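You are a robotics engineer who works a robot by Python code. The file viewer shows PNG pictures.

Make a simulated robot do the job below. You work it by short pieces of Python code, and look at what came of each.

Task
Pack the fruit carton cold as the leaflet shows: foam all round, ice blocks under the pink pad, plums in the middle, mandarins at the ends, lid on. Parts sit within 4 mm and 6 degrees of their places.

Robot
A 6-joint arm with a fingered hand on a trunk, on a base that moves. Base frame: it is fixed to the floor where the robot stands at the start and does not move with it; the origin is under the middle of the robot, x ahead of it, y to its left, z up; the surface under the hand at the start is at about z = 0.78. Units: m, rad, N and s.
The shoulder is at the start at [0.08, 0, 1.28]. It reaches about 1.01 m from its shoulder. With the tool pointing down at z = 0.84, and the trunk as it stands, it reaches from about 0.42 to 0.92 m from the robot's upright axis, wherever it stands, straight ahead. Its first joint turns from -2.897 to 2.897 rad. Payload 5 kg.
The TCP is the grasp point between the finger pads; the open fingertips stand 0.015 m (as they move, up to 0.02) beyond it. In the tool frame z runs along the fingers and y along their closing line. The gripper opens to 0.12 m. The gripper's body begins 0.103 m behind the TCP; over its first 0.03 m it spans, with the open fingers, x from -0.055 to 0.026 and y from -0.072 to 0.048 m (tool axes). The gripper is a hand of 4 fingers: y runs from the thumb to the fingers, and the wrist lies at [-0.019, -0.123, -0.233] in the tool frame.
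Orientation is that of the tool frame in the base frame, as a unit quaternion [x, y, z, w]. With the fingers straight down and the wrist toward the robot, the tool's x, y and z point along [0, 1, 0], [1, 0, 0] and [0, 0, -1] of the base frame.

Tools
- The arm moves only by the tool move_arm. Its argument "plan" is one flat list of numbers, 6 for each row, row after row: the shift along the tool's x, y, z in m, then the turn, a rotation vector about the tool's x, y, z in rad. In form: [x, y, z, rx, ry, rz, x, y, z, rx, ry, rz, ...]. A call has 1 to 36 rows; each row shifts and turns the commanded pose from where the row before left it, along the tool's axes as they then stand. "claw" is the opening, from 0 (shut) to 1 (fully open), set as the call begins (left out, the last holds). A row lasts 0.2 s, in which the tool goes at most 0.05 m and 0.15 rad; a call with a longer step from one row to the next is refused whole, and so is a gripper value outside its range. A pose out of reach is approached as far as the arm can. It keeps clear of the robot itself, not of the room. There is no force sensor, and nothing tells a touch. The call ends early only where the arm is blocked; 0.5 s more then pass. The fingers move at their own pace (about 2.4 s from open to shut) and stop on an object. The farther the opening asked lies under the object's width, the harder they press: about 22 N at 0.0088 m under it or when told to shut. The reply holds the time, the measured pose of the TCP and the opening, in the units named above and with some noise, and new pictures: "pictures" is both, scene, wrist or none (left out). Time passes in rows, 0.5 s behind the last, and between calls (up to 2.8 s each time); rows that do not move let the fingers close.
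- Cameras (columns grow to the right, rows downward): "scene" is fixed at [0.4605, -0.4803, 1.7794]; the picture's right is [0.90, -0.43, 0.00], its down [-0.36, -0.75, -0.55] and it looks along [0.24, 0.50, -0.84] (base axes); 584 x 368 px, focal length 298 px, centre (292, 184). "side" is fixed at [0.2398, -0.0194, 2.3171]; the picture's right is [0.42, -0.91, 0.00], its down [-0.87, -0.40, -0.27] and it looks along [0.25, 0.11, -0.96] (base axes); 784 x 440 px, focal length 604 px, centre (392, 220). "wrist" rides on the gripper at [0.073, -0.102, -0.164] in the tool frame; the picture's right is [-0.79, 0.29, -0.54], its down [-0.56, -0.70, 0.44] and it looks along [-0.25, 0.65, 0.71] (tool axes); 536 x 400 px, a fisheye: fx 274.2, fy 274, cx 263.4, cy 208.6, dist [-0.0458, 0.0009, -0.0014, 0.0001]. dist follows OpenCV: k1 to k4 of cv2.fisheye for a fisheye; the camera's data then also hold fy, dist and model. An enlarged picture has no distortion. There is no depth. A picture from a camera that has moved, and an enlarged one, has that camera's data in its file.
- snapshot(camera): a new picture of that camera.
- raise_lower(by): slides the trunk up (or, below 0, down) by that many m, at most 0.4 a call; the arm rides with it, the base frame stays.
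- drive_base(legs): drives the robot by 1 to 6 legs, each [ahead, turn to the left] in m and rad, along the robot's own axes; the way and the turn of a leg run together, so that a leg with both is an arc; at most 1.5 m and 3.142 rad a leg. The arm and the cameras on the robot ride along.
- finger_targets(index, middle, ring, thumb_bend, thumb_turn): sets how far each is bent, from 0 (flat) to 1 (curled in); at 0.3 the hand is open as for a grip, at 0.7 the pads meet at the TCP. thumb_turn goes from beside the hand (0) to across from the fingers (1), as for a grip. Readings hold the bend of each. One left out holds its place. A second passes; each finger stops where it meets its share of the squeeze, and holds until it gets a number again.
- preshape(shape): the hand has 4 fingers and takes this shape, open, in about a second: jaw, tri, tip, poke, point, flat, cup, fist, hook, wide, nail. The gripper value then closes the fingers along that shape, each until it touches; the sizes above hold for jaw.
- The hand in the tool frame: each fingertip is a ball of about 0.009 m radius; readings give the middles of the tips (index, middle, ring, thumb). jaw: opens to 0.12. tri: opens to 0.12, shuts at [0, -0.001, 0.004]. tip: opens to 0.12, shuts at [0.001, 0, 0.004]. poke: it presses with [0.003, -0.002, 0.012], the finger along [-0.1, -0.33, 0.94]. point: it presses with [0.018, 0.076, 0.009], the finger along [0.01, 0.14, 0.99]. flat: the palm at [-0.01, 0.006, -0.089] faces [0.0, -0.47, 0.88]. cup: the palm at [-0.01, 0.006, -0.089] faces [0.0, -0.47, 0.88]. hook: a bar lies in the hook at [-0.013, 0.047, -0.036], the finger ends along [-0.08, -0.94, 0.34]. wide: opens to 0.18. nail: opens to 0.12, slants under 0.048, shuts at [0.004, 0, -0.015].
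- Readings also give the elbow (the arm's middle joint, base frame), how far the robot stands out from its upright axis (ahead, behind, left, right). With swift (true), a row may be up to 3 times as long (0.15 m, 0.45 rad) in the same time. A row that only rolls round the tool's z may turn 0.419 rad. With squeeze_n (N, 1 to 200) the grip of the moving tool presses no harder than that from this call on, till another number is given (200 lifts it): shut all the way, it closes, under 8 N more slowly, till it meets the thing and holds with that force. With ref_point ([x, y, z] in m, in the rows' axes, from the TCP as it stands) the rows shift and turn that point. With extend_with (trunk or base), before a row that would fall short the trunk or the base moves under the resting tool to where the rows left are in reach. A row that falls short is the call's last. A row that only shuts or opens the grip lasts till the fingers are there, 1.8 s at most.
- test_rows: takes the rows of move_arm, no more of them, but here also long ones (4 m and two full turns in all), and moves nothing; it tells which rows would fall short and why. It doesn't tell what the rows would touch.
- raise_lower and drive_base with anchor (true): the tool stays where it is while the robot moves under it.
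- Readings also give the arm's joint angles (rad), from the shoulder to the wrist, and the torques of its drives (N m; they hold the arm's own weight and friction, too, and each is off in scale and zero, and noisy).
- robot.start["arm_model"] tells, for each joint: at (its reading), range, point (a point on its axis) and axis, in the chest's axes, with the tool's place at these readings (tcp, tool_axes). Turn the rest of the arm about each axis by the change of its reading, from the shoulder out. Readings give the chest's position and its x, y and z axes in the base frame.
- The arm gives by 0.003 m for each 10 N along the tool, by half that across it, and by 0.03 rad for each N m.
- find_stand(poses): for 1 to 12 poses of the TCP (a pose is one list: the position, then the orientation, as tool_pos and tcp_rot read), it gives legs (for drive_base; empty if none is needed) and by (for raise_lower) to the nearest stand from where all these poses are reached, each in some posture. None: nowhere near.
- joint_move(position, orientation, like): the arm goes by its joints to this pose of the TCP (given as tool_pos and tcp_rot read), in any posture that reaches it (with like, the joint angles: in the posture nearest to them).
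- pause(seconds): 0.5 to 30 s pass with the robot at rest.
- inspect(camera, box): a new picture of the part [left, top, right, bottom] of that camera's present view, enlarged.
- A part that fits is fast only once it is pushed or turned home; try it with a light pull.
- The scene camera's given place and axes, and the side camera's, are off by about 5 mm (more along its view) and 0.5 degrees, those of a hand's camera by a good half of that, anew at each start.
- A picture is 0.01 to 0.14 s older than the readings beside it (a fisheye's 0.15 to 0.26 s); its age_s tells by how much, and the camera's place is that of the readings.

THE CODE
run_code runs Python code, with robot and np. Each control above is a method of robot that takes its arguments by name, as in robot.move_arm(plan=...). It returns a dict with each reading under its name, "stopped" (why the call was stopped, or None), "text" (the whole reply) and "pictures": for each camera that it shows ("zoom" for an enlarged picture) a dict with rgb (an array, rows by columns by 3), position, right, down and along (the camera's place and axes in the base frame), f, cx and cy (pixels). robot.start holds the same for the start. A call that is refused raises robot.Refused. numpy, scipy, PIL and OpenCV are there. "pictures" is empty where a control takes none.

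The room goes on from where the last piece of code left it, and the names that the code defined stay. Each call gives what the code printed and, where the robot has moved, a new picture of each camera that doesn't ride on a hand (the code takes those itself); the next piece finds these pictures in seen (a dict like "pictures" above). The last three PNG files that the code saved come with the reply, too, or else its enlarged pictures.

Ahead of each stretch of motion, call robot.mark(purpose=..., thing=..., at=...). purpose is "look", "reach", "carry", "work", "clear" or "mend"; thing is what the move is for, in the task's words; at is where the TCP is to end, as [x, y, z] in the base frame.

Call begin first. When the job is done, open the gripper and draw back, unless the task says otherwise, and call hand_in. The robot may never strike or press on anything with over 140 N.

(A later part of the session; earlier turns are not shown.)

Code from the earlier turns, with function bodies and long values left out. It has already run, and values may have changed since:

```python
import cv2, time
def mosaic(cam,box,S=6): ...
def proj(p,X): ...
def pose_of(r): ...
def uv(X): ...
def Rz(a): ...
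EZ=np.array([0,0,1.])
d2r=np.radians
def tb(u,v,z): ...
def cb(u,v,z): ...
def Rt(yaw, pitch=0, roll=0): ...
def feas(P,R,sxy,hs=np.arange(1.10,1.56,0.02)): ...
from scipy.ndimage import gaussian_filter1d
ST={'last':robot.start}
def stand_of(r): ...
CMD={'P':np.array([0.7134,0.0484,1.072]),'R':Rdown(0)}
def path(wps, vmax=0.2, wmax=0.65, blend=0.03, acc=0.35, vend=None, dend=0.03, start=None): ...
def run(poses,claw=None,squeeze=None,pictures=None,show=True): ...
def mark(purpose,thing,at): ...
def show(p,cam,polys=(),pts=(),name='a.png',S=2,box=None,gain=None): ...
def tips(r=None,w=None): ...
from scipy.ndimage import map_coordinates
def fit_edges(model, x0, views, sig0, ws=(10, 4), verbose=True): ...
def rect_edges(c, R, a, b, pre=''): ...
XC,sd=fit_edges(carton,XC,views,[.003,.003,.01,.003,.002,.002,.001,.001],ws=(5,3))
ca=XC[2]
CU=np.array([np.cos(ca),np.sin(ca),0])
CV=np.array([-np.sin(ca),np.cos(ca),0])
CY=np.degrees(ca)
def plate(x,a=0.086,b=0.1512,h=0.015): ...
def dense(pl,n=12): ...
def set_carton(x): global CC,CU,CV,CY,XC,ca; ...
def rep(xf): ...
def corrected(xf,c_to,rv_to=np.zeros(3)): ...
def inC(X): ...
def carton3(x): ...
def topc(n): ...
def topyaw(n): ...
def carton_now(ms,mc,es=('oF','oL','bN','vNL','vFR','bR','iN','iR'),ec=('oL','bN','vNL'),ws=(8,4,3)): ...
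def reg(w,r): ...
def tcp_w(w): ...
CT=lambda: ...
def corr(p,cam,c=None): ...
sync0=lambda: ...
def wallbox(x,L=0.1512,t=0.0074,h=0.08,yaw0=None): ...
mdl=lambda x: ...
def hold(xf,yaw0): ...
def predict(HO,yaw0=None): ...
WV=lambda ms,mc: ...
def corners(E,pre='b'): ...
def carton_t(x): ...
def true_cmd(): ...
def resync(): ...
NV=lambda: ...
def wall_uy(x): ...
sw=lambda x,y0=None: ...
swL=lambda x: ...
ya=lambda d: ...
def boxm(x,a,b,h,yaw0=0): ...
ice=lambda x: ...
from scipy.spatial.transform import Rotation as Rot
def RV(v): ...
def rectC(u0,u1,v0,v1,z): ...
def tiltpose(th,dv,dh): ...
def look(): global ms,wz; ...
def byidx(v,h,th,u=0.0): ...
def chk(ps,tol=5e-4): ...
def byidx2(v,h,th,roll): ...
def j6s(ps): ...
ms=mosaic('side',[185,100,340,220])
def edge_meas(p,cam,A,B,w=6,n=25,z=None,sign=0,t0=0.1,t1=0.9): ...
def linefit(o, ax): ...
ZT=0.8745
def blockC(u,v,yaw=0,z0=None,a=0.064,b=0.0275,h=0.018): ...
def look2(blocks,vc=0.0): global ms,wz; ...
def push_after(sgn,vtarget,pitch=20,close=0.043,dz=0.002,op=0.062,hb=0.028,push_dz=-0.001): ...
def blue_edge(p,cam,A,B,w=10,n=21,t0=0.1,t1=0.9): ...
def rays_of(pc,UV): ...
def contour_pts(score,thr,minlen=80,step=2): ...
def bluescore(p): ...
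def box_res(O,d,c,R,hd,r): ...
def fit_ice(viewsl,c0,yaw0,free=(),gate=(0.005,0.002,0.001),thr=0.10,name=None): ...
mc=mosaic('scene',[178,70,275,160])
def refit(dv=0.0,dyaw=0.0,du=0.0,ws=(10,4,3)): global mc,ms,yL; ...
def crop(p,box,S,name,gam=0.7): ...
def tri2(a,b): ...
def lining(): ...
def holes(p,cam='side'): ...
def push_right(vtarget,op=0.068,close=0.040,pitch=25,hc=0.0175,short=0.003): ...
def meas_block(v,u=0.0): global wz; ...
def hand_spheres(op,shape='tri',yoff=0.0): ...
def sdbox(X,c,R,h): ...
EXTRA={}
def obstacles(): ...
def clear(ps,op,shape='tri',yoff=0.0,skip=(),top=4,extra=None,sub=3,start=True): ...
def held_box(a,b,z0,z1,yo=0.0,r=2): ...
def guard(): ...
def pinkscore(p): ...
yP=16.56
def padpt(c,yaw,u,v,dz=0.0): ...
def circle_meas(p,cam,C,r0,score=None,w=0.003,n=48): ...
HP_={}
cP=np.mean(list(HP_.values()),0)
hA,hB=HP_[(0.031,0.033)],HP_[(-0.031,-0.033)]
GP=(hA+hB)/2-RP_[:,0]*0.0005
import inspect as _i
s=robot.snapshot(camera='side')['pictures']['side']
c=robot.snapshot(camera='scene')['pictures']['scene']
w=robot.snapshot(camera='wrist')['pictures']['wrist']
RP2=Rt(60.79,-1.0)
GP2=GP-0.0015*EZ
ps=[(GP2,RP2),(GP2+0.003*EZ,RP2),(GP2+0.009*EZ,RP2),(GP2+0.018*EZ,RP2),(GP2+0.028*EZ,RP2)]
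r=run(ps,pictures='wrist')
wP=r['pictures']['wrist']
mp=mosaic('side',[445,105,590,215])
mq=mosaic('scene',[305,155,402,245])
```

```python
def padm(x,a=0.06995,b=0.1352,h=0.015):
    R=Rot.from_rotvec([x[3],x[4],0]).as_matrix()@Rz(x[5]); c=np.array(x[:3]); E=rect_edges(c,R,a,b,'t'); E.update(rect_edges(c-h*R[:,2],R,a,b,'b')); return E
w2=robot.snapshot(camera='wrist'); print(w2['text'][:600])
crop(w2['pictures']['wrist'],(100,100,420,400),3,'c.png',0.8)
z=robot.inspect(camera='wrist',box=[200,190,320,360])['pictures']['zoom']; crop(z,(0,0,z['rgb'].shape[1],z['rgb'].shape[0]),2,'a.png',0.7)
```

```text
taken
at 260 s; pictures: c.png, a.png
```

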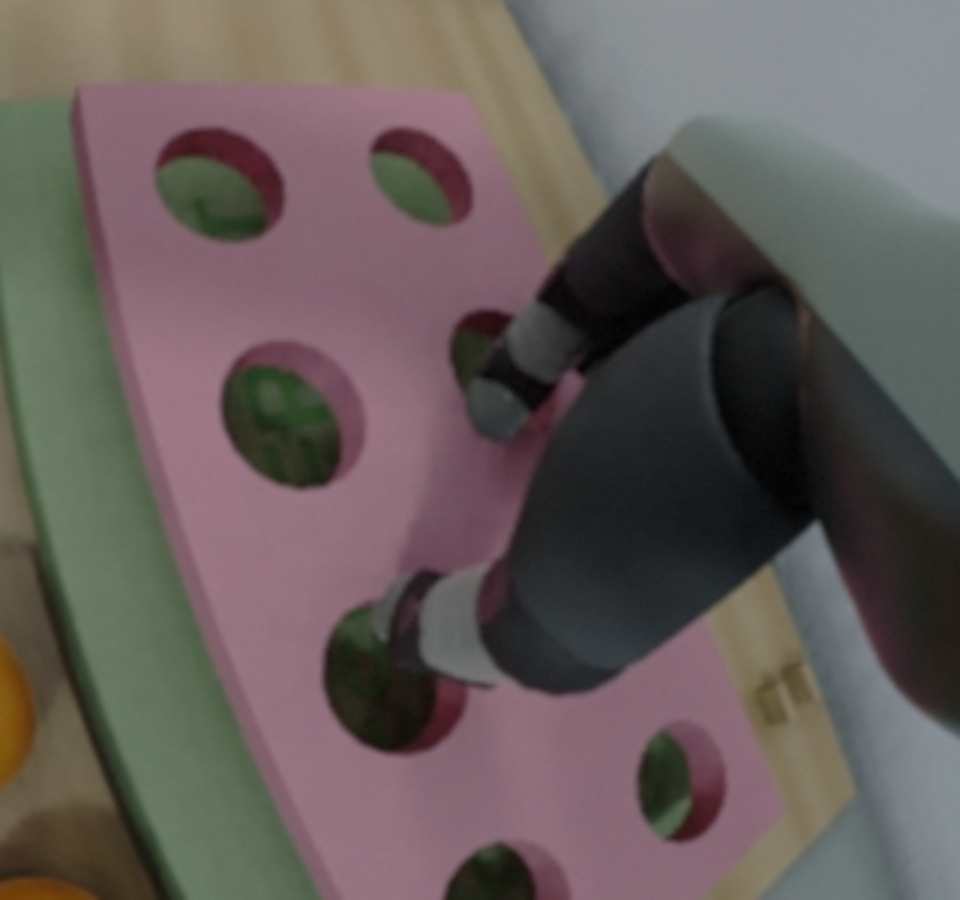

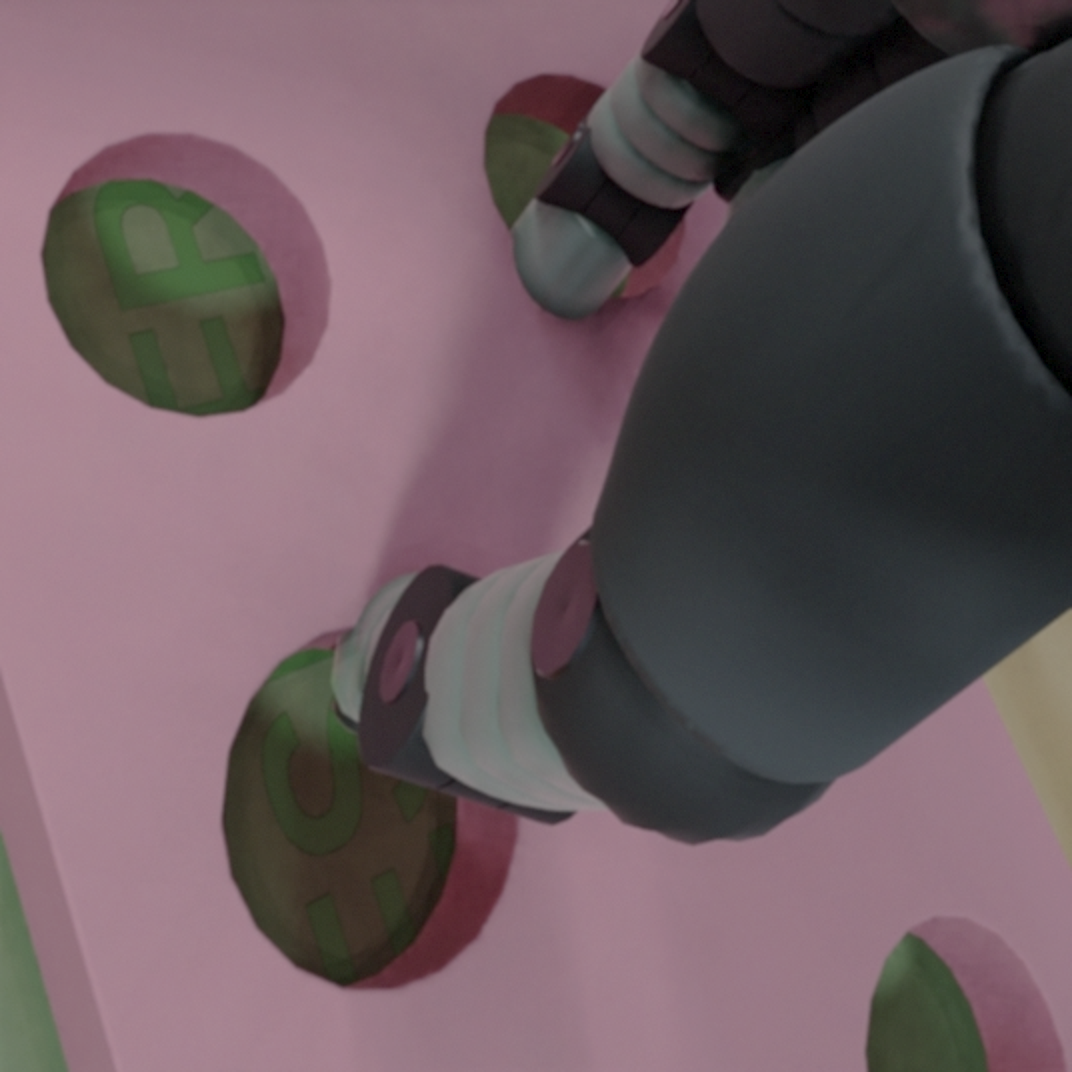

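```python
def padR(x): return Rot.from_rotvec([x[3],x[4],0]).as_matrix()@Rz(x[5])
HOL=[(su*0.034,v) for su in (1,-1) for v in (0.0992,0.0331,-0.0331,-0.0992)]
def hole_pts(p,cam,x,hv,w=0.003,n=36,r0=0.019):
    # rim points of one hole: where the top face (light pink) ends; returns pixel positions
    pc=corr(p,cam); a=cv2.GaussianBlur(p['rgb'].astype(np.float32),(0,0),0.7); R=padR(x); C=np.array(x[:3])+R@np.array([hv[0],hv[1],0]); o=[]
    H,W=a.shape[:2]
    for an in np.linspace(0,2*np.pi,n,endpoint=False):
        dd=R@np.array([np.cos(an),np.sin(an),0]); s=np.linspace(r0-w,r0+w,41)
        px=proj(pc,C+np.outer(s,dd))
        if px.min()<3 or px[:,0].max()>W-3 or px[:,1].max()>H-3: continue
        I=np.stack([map_coordinates(a[...,c],[px[:,1]-0.5,px[:,0]-0.5],order=1) for c in range(3)],-1)
        out=I[-6:].mean(0); ins=I[:6].mean(0)
        if (out[0]-out[1])/(out.sum()+15)<0.07: continue
        if (ins[0]-ins[1])/(ins.sum()+15)>0.04 or ins[1]<=ins[2]*1.15: continue   # only where green is seen right behind the rim
        gr=gaussian_filter1d(I[:,0],2,order=1); j=np.argmax(gr)
        if 2<j<38: o.append(px[j])
    return np.array(o)
r=ST['last']; P,R=pose_of(r); mid=tips()[[0,3]].mean(0)
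x0=np.array([mid[0],mid[1],mid[2]-0.009,0,0,d2r(yP)])
E=padm(x0)
show(mp,'side',[np.array(e) for k,e in E.items() if k[0]=='t'],name='a.png',S=1,box=(0,0,870,660))
show(mq,'scene',[np.array(e) for k,e in E.items() if k[0]=='t'],name='b.png',S=1.5,box=(0,0,584,540))
show(wP,'wrist',[dense(np.array(e)) for k,e in E.items() if k[0]=='t'],name='c.png',S=2)
print(x0)
```

```text
[ 0.9135 -0.077   0.8521  0.      0.      0.289 ]
at 260 s; pictures: a.png, b.png, c.png
```

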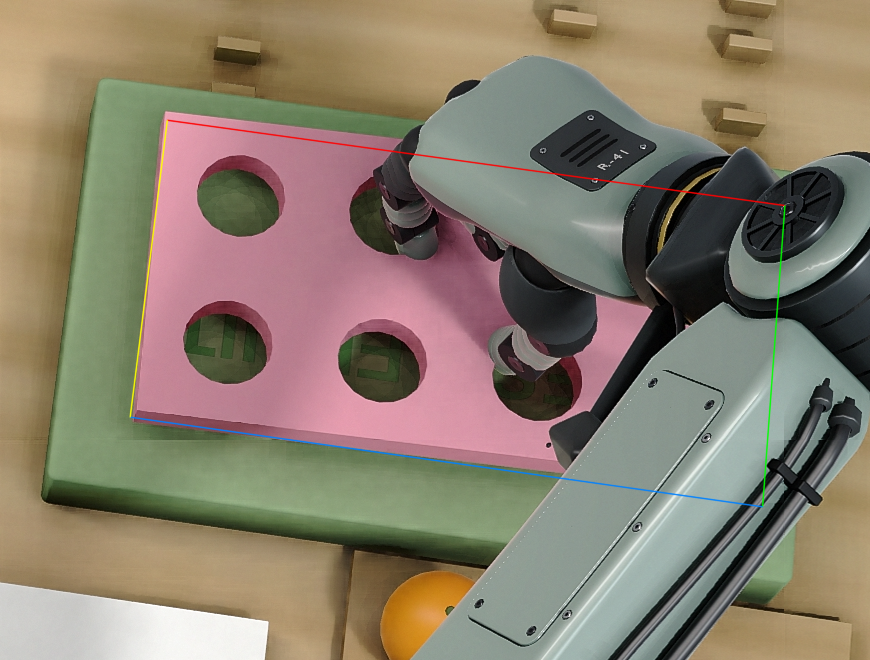

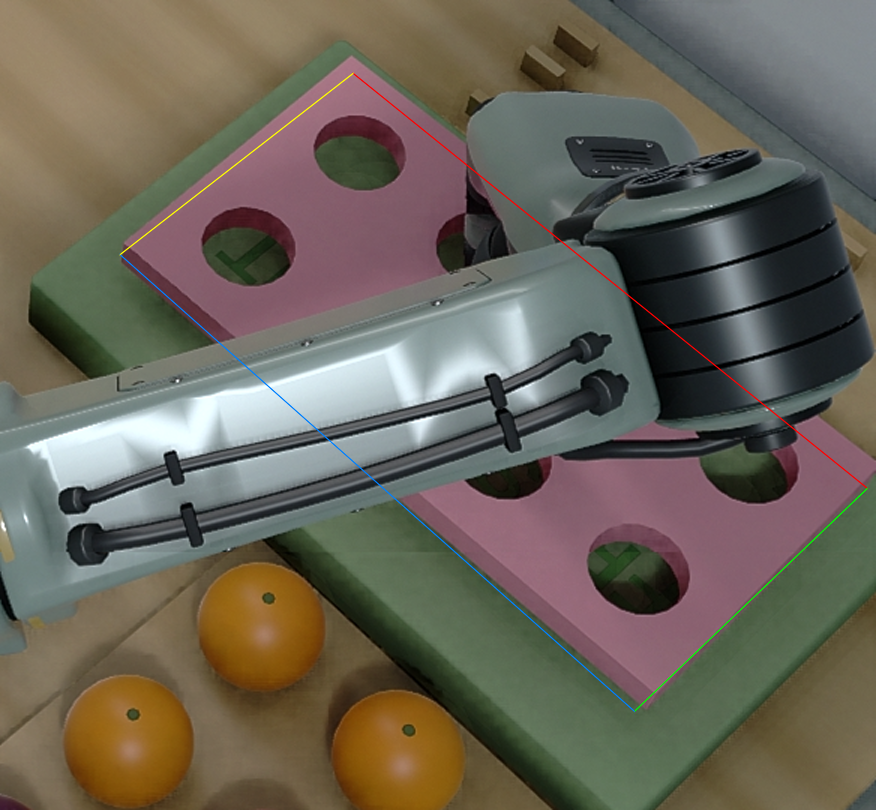

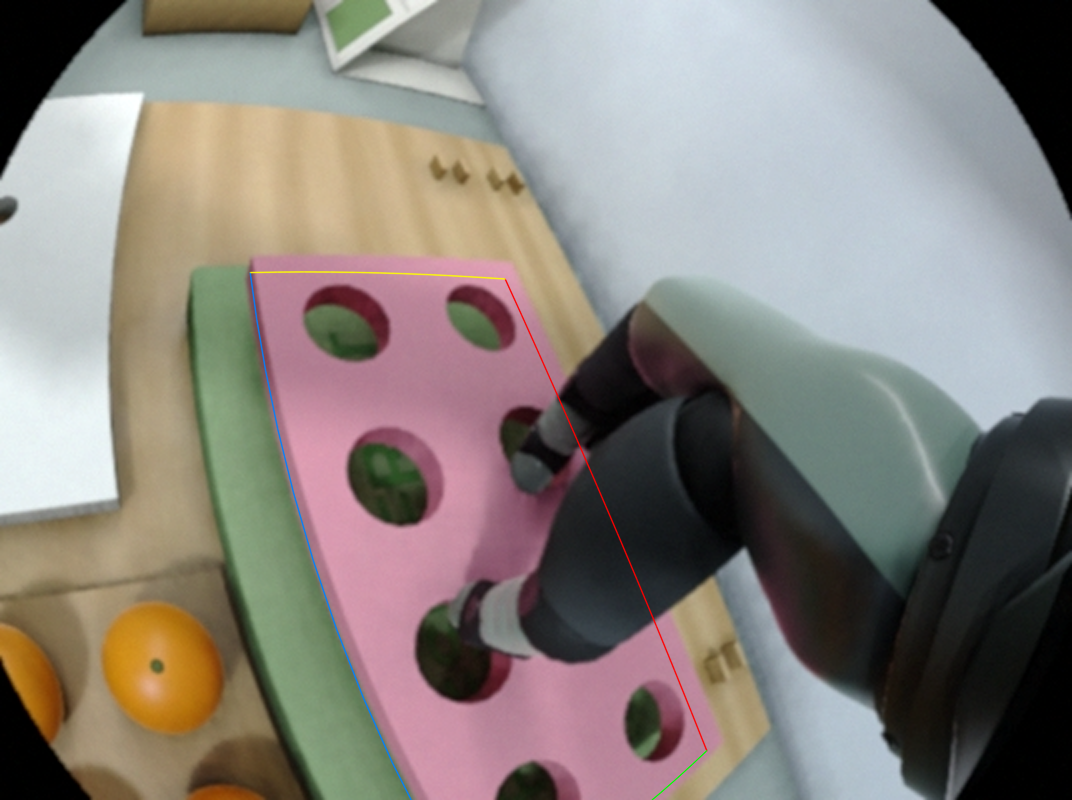

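```python
def padm2(x):
    E=padm(x)
    for k in ('tF','tN','bN'):
        A,B=E[k]
        if k=='tF': E[k+'l']=(A,A+(B-A)*0.33); E[k+'r']=(A+(B-A)*0.85,B)
        else: E[k+'l']=(A+(B-A)*0.72,B); E[k+'r']=(A,A+(B-A)*0.4); E[k+'L']=(A+(B-A)*0.35,B)
    return E
x1=x0+np.array([0.001,0.001,0.006,0,0,0])
views=[(mp,'side',{'tL':0,'tFl':0,'tNL':0},0.7),(mq,'scene',{'tL':0,'tFl':0,'tNr':0,'tNl':0,'tR':0},0.7),(wP,'wrist',{'tL':0,'tFl':0,'tNL':0,'tFr':0},0.4)]
xp,sd=fit_edges(padm2,x1,views,[.005,.005,.006,.06,.06,.03],ws=(6,3,2))
print(xp,np.degrees(xp[3:]),sd)
E=padm(xp)
show(mp,'side',[np.array(e) for k,e in E.items() if k[0]=='t'],name='a.png',S=1,box=(0,0,870,660))
show(mq,'scene',[np.array(e) for k,e in E.items() if k[0]=='t'],name='b.png',S=1.5,box=(0,0,584,540))
show(wP,'wrist',[dense(np.array(e)) for k,e in E.items() if k[0]=='t'],name='c.png',S=2)
print('tips in pad frame mm',np.round(1000*(tips()[[0,3]]-xp[:3])@padR(xp),1))
```

```text
si:tL(n40 0.4/0.3) si:tFl(n40 0.5/0.1) si:tNL(n40 -0.5/0.2) sc:tL(n40 -0.2/0.1) sc:tFl(n30 0.7/0.1) sc:tNr(n40 -0.6/0.1) sc:tNl(n34 -0.3/0.1) sc:tR(n39 0.5/0.1) wr:tL(n40 0.2/0.3) wr:tFl(n33 -0.5/0.1) wr:tNL(n40 1.4/0.4) wr:tFr(n40 -0.0/0.1)
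[ 0.9156 -0.0761  0.8622  0.0114  0.012   0.3173] [ 0.6518  0.6874 18.1775] [0.0002 0.0001 0.0003 0.002  0.0016 0.0015]
tips in pad frame mm [[ 18.9  19.9  -1.8]
 [-23.4 -20.4  -0.5]]
at 260 s; pictures: a.png, b.png, c.png
```

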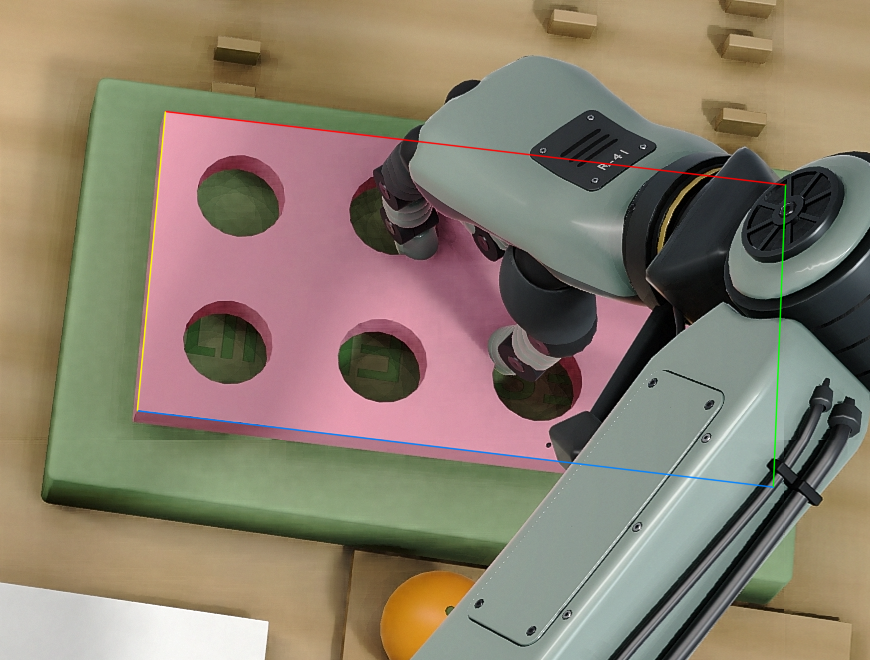

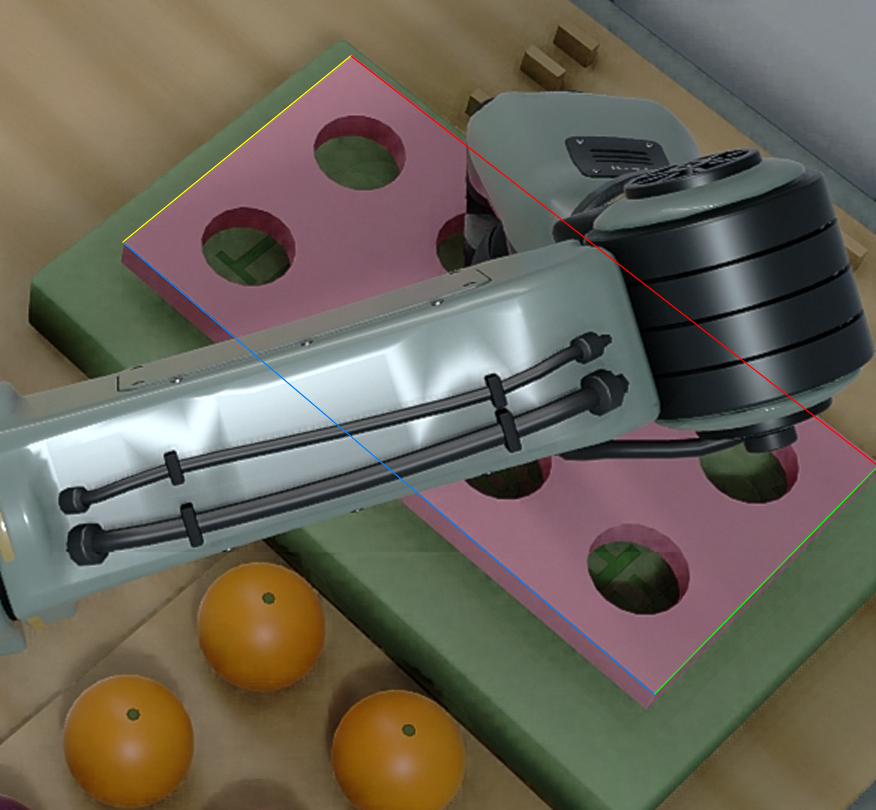

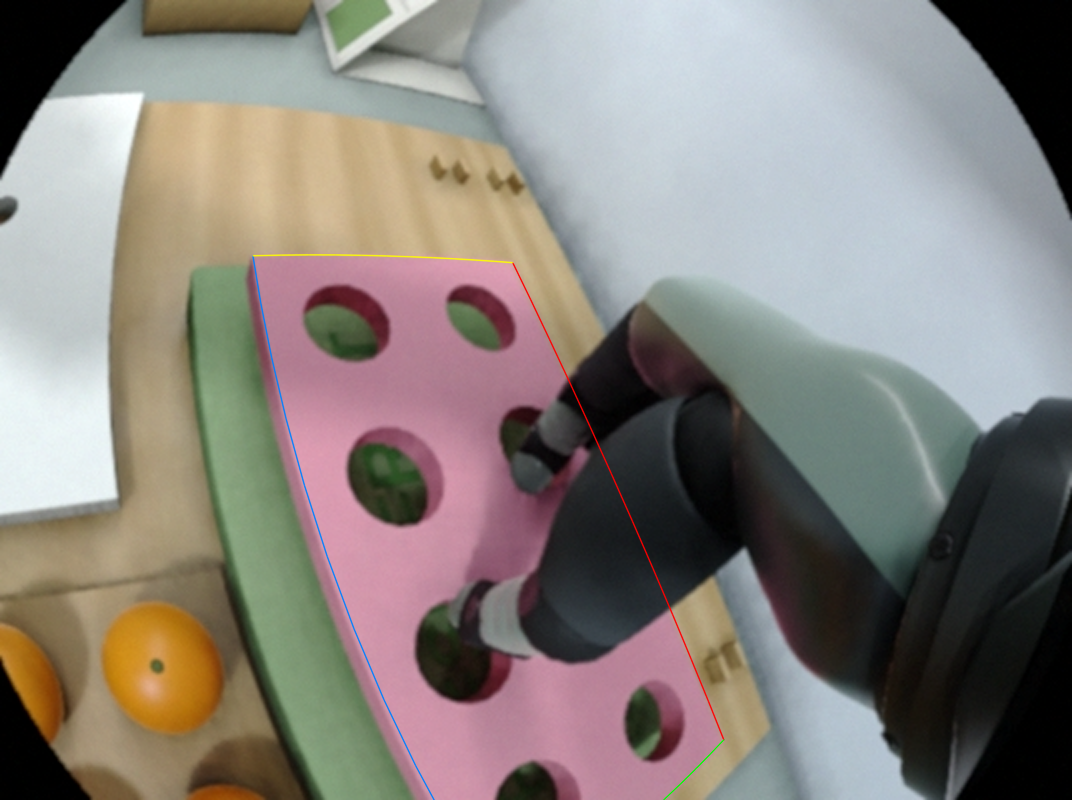

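```python
P,R=pose_of(ST['last'])
padH=(R.T@(xp[:3]-P),R.T@padR(xp))   # pad top centre and axes in the tool frame
def hand_for(c,Rp,H):
    Rh=Rp@H[1].T; return c-Rh@H[0],Rh
Rc_=Rz(ca)
Pov,Rov=hand_for(cb(0,0.0008,0.935),Rc_,padH); Phv,_=hand_for(cb(0,0.0008,0.8955),Rc_,padH); Pfin,_=hand_for(cb(0,0.0008,0.830),Rc_,padH)
print(Pov,Phv,Pfin,uv(P),uv(Pov))
from scipy.spatial.transform import Slerp
def slerp(A,B,t): return Slerp([0,1],Rot.from_matrix([A,B]))([t]).as_matrix()[0]
wps=[(tb(0.84,-0.30,0.905),slerp(CMD['R'],Rov,0.05)),(tb(0.765,-0.10,0.945),slerp(CMD['R'],Rov,0.35)),(tb(0.752,0.15,0.95),slerp(CMD['R'],Rov,0.8)),(Pov+0.008*EZ,Rov),(Phv,Rov)]
ps=path(wps,vmax=0.17,blend=0.03,acc=0.22,vend=0.05,dend=0.02)
ex={'p%d'%i:(*(padH[0]+padH[1]@np.array([su*0.068,v,z])),2) for i,(su,v,z) in enumerate([(su,v,z) for su in (1,-1) for v in (-0.133,-0.066,0,0.066,0.133) for z in (-0.002,-0.013)])}
print(len(ps)); chk(ps); print(j6s(ps)); clear(ps,0.04,'tip',yoff=-0.006,extra=ex,top=6)
clear([(Pfin,Rov)],0.07,'tip',start=False); print(feas(Pfin,Rov,stand_of(ST['last'])[:3]))
```

```text
[0.6217 0.5665 0.9382] [0.6217 0.5665 0.8987] [0.6217 0.5665 0.8332] [ 0.8619 -0.3208  0.8655] [0.7534 0.3739 0.9382]
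28
rows 28 err 0.0000 j6 1.90 elbow bend 1.08 elbow z 0.96
[np.float64(-1.626), np.float64(-1.664), np.float64(-1.72), np.float64(-1.773), np.float64(-1.807), np.float64(-1.836), np.float64(-1.859), np.float64(-1.88), np.float64(-1.897), np.float64(-1.902), np.float64(-1.892), np.float64(-1.876), np.float64(-1.859), np.float64(-1.84), np.float64(-1.819), np.float64(-1.797), np.float64(-1.773), np.float64(-1.744), np.float64(-1.71), np.float64(-1.675), np.float64(-1.638), np.float64(-1.597), np.float64(-1.554), np.float64(-1.505), np.float64(-1.459), np.float64(-1.434), np.float64(-1.411), np.float64(-1.399)]
clearance mm: [('p15', 'fN', np.float64(6.7), 27), ('p11', 'fN', np.float64(6.7), 27), ('p13', 'fN', np.float64(6.7), 27), ('p17', 'fN', np.float64(6.7), 27), ('p19', 'fN', np.float64(6.7), 27), ('p9', 'fL', np.float64(6.8), 27)]
clearance mm: [('rPIP', 'fF', np.float64(12.6), 0), ('inail', 'floor', np.float64(18.2), 0), ('tnail', 'floor', np.float64(18.9), 0), ('iPIP', 'fF', np.float64(20.5), 0)]
(np.float64(1.1), np.float64(1.52))
at 260 s; pictures: none, as the robot has not moved
```

```python
mark('carry','pink pad',Pfin)
r=run(ps,pictures='wrist'); print(r['gripper_width'],r['fingertips'])
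wP=r['pictures']['wrist']
refit()
crop(ms,(0,0,ms['rgb'].shape[1],ms['rgb'].shape[0]),1,'a.png',0.8); crop(mc,(0,0,584,540),1.5,'b.png',0.7); crop(wP,(0,0,536,400),2,'c.png',0.8)
```

```text
t=266.2 stopped None pos [0.6215 0.5656 0.8976] yaw 69.39 z [ 0.0182  0.0109 -0.9998] w 0.0391
   off cmd mm [-0.2 -0.9 -1.1] deg [0.16 0.07 0.07]
0.0391 [[0.0009, 0.0228, 0.0053], [-0.0108, -0.0026, -0.0695], [-0.0333, -0.0054, -0.078], [0.0003, -0.0347, 0.0029]]
si:oF(n30 0.7/0.5) si:oL(n39 2.6/0.2) si:bN(n30 0.4/0.3) si:vNL(n40 1.0/0.6) si:vFR(n38 0.3/0.1) si:bR(n40 1.4/0.2) si:iN(n31 0.2/0.9) sc:oL(n20 0.0/1.4) sc:bN(n24 0.3/0.2) sc:vNL(n40 -0.4/0.0)
carton moved mm [0.04 0.26] deg -0.04
at 266 s; pictures: scene, side, a.png, b.png, c.png
```

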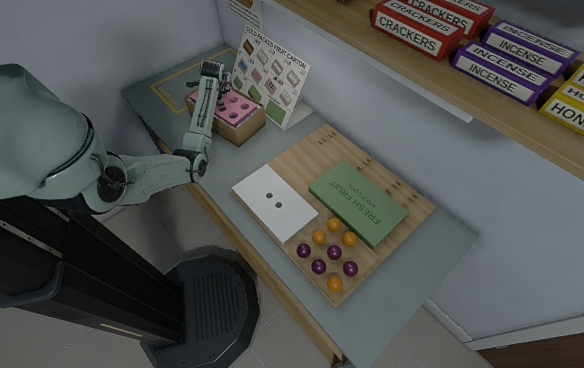

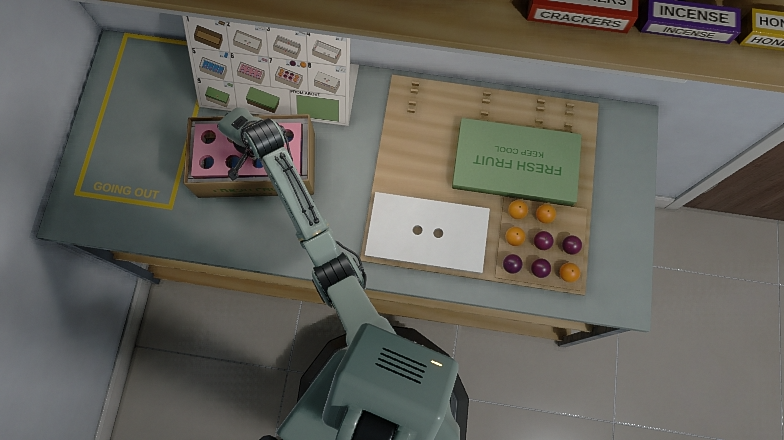

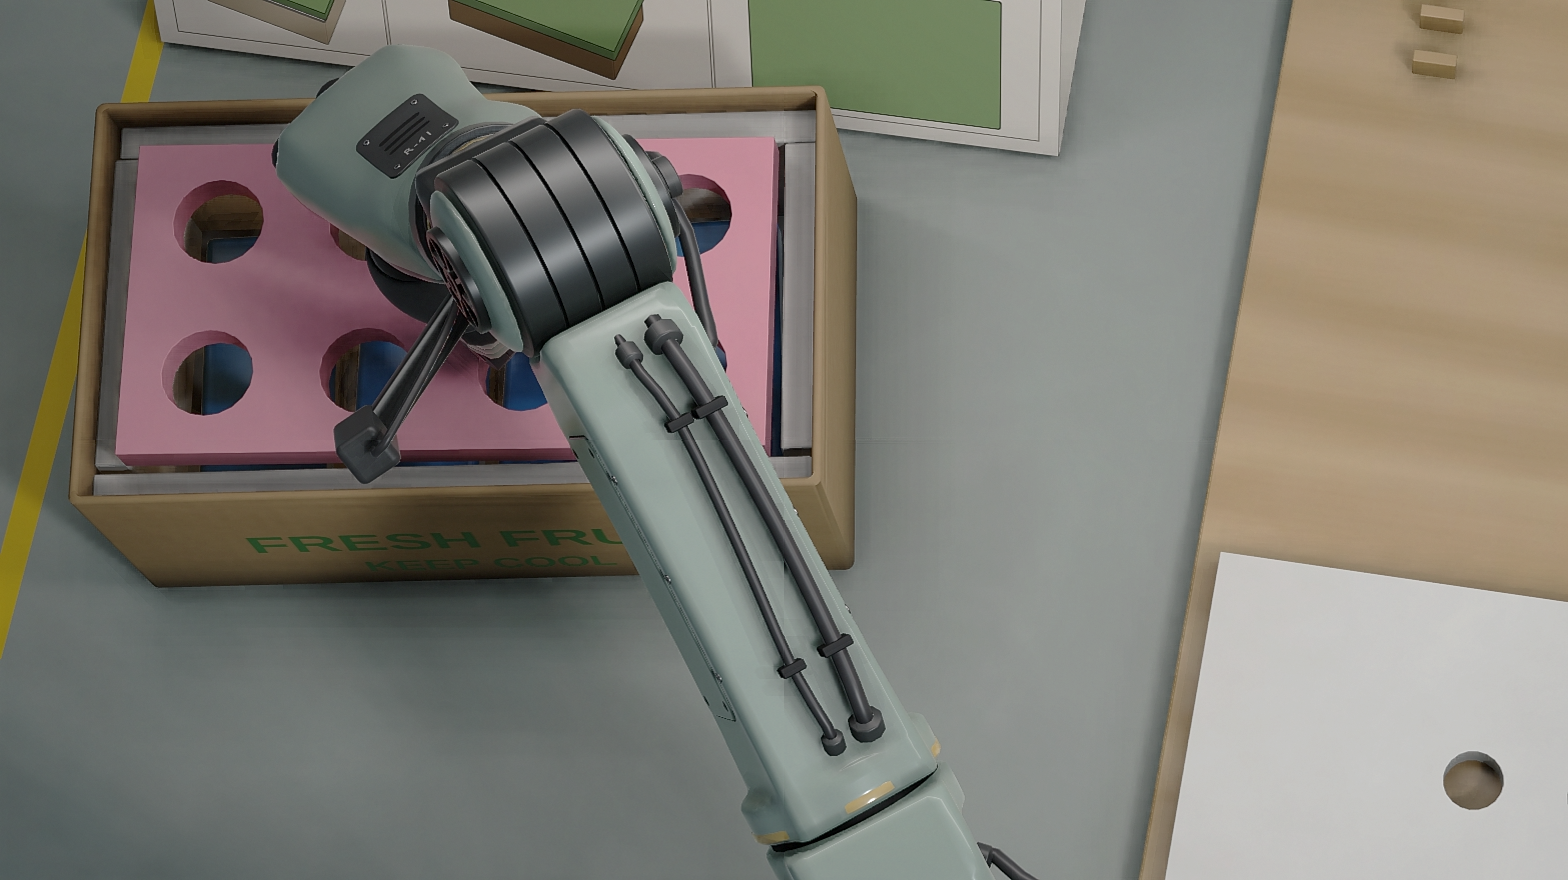

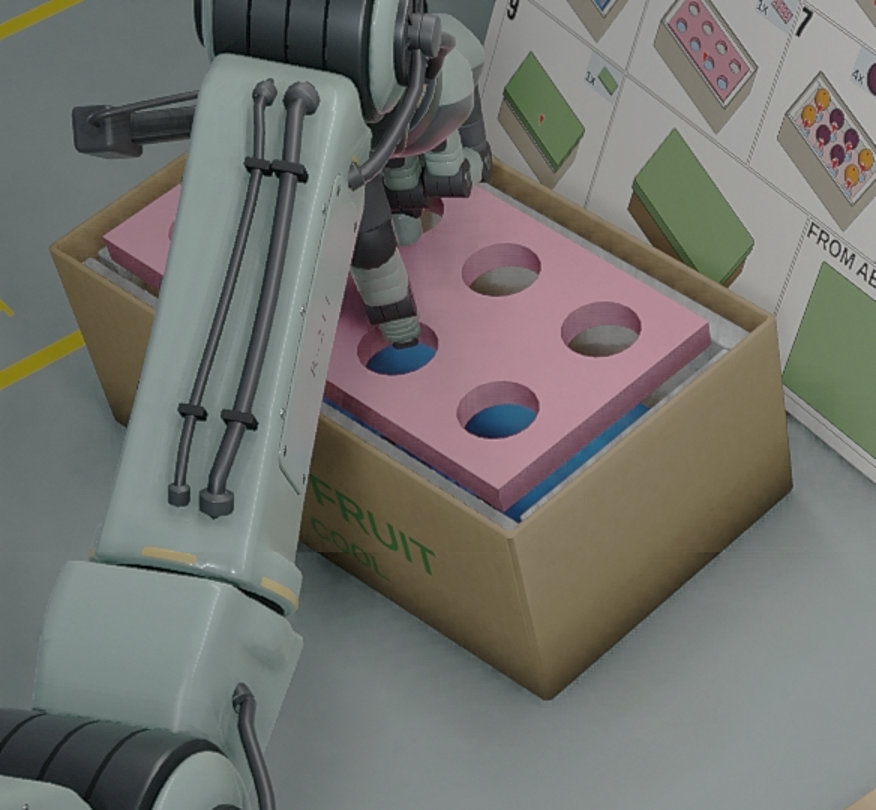

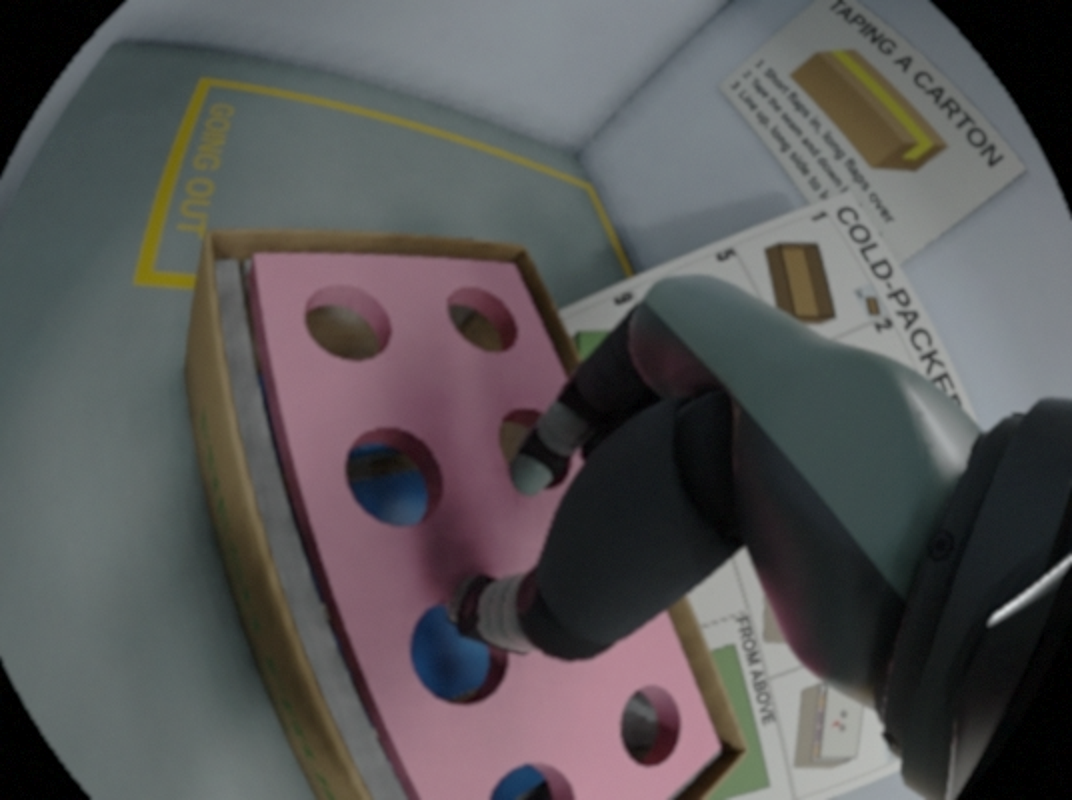

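```python
def padm3(x):
    E=padm(x)
    def part(k,a,b): A,B=E[k]; return (A+(B-A)*a,A+(B-A)*b)
    E.update(F1=part('tF',0,0.2),F2=part('tF',0.84,1),F3=part('tF',0.55,1),N1=part('tN',0.68,1),N2=part('tN',0.33,0.55),N3=part('tN',0,0.38),N4=part('tN',0.35,1),R1=part('tR',0,0.75),L1=part('tL',0,0.25),B1=part('bN',0.68,1),B3=part('bN',0,0.3))
    return E
def padfit(ws=(6,3,2)):
    P,R=pose_of(ST['last']); c=P+R@padH[0]; Rp=R@padH[1]; yaw=np.arctan2(Rp[1,0],Rp[0,0]); t=Rot.from_matrix(Rp@Rz(-yaw)).as_rotvec()
    x=np.array([*c,t[0],t[1],yaw]); print('pred',np.round(inC(c),1),np.round(np.degrees([t[:2]@CU[:2],t[:2]@CV[:2],yaw-ca]),2))
    views=[(ms,'side',{'tL':0,'F1':0,'F2':0,'N1':0,'N2':0,'R1':0},0.7),(mc,'scene',{'F3':0,'N3':0,'tR':0,'L1':0},0.7),(wP,'wrist',{'tL':0,'F1':0,'F2':0},0.6)]
    x,sd=fit_edges(padm3,x,views,[.003,.003,.003,.03,.03,.03],ws=ws)
    print('fit ',np.round(inC(x[:3]),1),np.round(np.degrees([x[3:5]@CU[:2],x[3:5]@CV[:2],x[5]-ca]),2),np.round(1000*sd,1))
    return x
xp=padfit()
E=padm(xp)
lin=[cb(.0722,.138,ZT),cb(.0722,-.1363,ZT),cb(-.0722,-.1363,ZT),cb(-.0722,.138,ZT),cb(.0722,.138,ZT)]
show(ms,'side',[np.array([E[k][0] for k in ('tF','tR','tN','tL','tF')]),lin],name='a.png',S=1.6,box=(50,60,880,600))
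show(mc,'scene',[np.array([E[k][0] for k in ('tF','tR','tN','tL','tF')]),lin],name='b.png',S=2,box=(0,60,584,480))
for nm,A,B,ax in [('R top in',cb(-.066,-.1363,ZT),cb(.06,-.1363,ZT),1),('near top in L',cb(-.072,.13,ZT),cb(-.072,.05,ZT),0),('near top in M',cb(-.072,.02,ZT),cb(-.072,-.05,ZT),0)]:
    print(nm,linefit(edge_meas(ms,'side',A,B,w=4),ax))
```

```text
pred [ -0.6  -0.2 894.4] [ 0.18 -0.01  0.11]
si:tL(n40 -0.2/0.2) si:F1(n40 -0.5/0.2) si:F2(n40 -0.2/0.2) si:N1(n40 -0.1/0.2) si:N2(n40 -0.4/0.2) si:R1(n40 -0.3/0.2) sc:F3(n40 -0.2/0.1) sc:N3(n40 0.2/0.1) sc:tR(n40 -0.0/0.1) sc:L1(n40 -0.0/0.0) wr:tL(n40 -0.2/0.2) wr:F1(n40 0.9/0.1) wr:F2(n40 0.0/0.0)
fit  [ -2.7   0.9 894.3] [-0.07 -0.08 -0.83] [0.1 0.1 0.2 1.3 1.5 0.9]
R top in (np.float64(-136.7), np.float64(0.02), np.float64(0.11), 25)
near top in L (np.float64(-71.8), np.float64(-0.2), np.float64(0.06), 25)
near top in M (np.float64(-72.1), np.float64(0.18), np.float64(0.09), 25)
at 266 s; pictures: a.png, b.png
```

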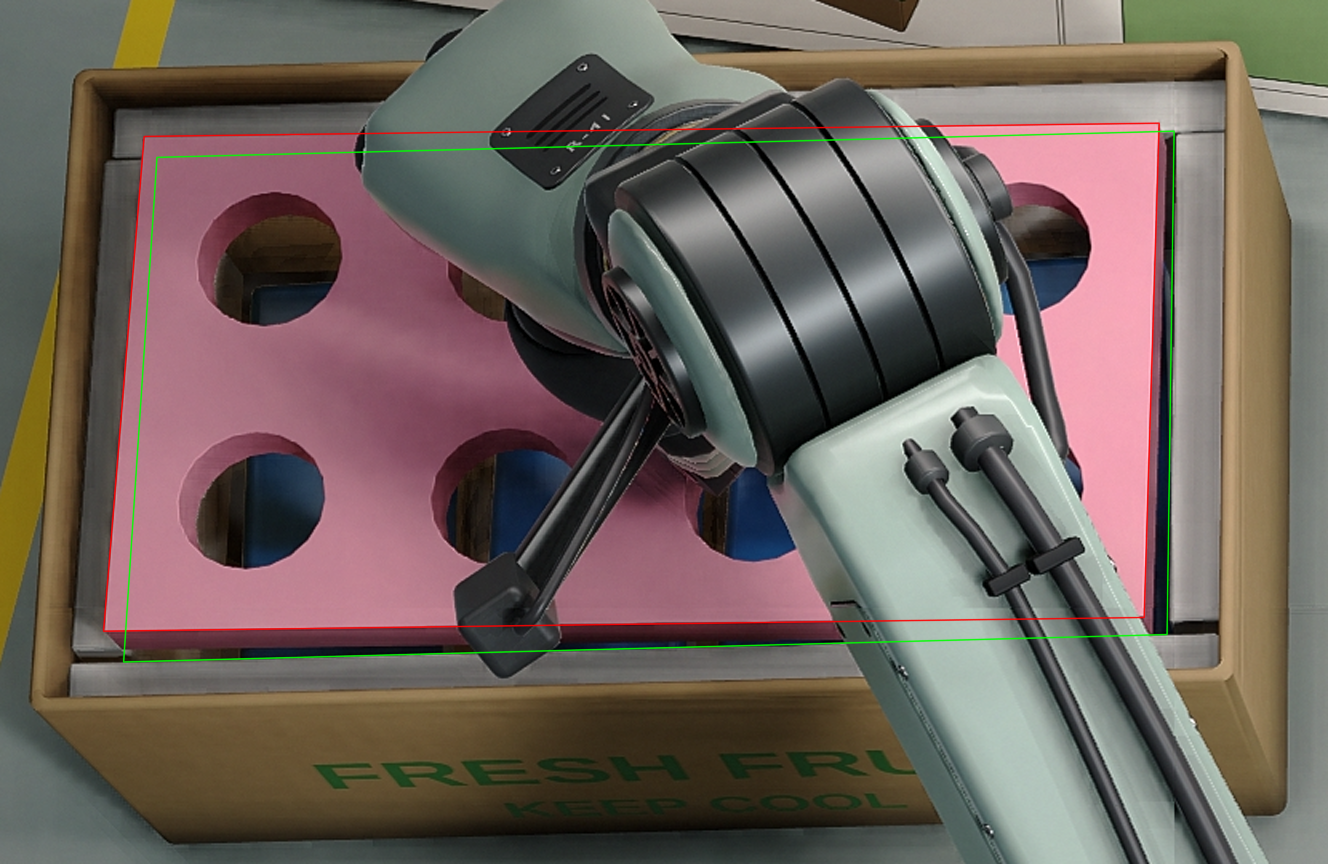

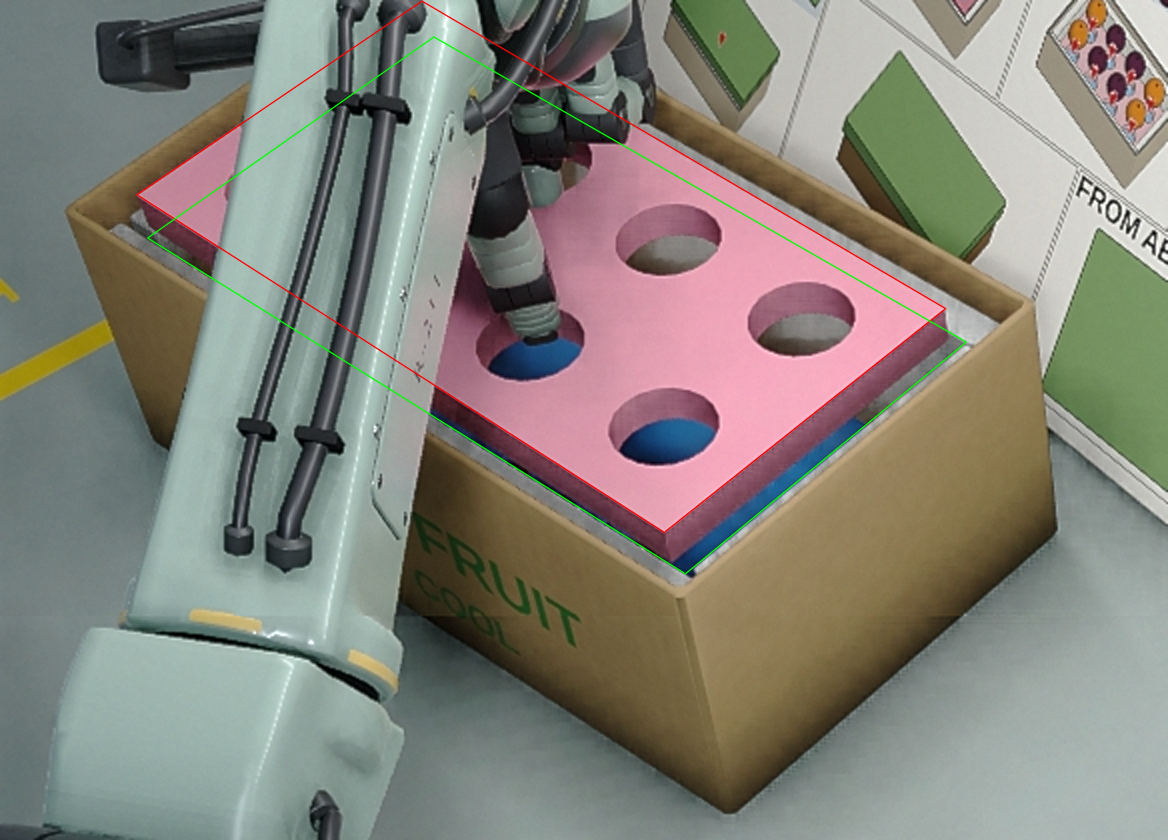

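```python
P,R=pose_of(ST['last'])
padH=(R.T@(xp[:3]-P),R.T@padR(xp))
dR=Rz(d2r(0.83)); c0=xp[:3]; c1=cb(0.0001,0.0006,xp[2])
Pc=c1+dR@(CMD['P']-c0); Rc2=dR@CMD['R']
ps=[((CMD['P']+Pc)/2,slerp(CMD['R'],Rc2,0.5)),(Pc-0.001*EZ,Rc2),(Pc-0.003*EZ,Rc2),(Pc-0.007*EZ,Rc2),(Pc-0.012*EZ,Rc2)]
r=run(ps,pictures='wrist'); print(r['gripper_width'],r['fingertips'])
wP=r['pictures']['wrist']
refit(); xp=padfit()
crop(ms,(50,60,880,600),1.5,'a.png',0.8); crop(mc,(0,60,584,480),2,'b.png',0.7)
```

```text
t=267.6 stopped None pos [0.6237 0.5675 0.8862] yaw 69.84 z [ 0.0202  0.0106 -0.9997] w 0.0387
   off cmd mm [-0.6 -0.  -0.5] deg [ 0.14 -0.05 -0.31]
0.0387 [[0.0009, 0.0228, 0.0053], [-0.0108, -0.0026, -0.0695], [-0.0333, -0.0054, -0.078], [0.0003, -0.0347, 0.0029]]
si:oF(n29 0.7/0.4) si:oL(n40 0.8/0.2) si:bN(n32 0.6/0.3) si:vNL(n40 0.7/0.6) si:vFR(n38 -0.1/0.1) si:bR(n40 1.0/0.3) si:iN(n31 -0.5/0.2) sc:oL(n15 0.4/0.8) sc:bN(n26 0.4/0.2) sc:vNL(n40 -0.6/0.0)
carton moved mm [ 0.03 -0.15] deg -0.02
pred [  0.1   1.7 882.9] [-0.15 -0.17 -0.35]
si:tL(n19 -0.4/0.2) si:F1(n40 -1.3/0.3) si:F2(n40 0.3/0.3) si:N1(n40 -0.6/0.2) si:N2(n40 -0.9/0.2) sc:F3(n40 -1.2/0.4) sc:N3(n40 1.3/0.2) sc:tR(n40 -0.6/0.1) sc:L1(n40 -1.4/0.1) wr:tL(n38 1.4/0.2) wr:F1(n40 1.5/0.2)
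fit  [ -2.9  -1.7 889.6] [1.16 0.6  0.4 ] [0.1 0.3 0.3 1.8 2.  1.1]
at 268 s; pictures: scene, side, a.png, b.png
```

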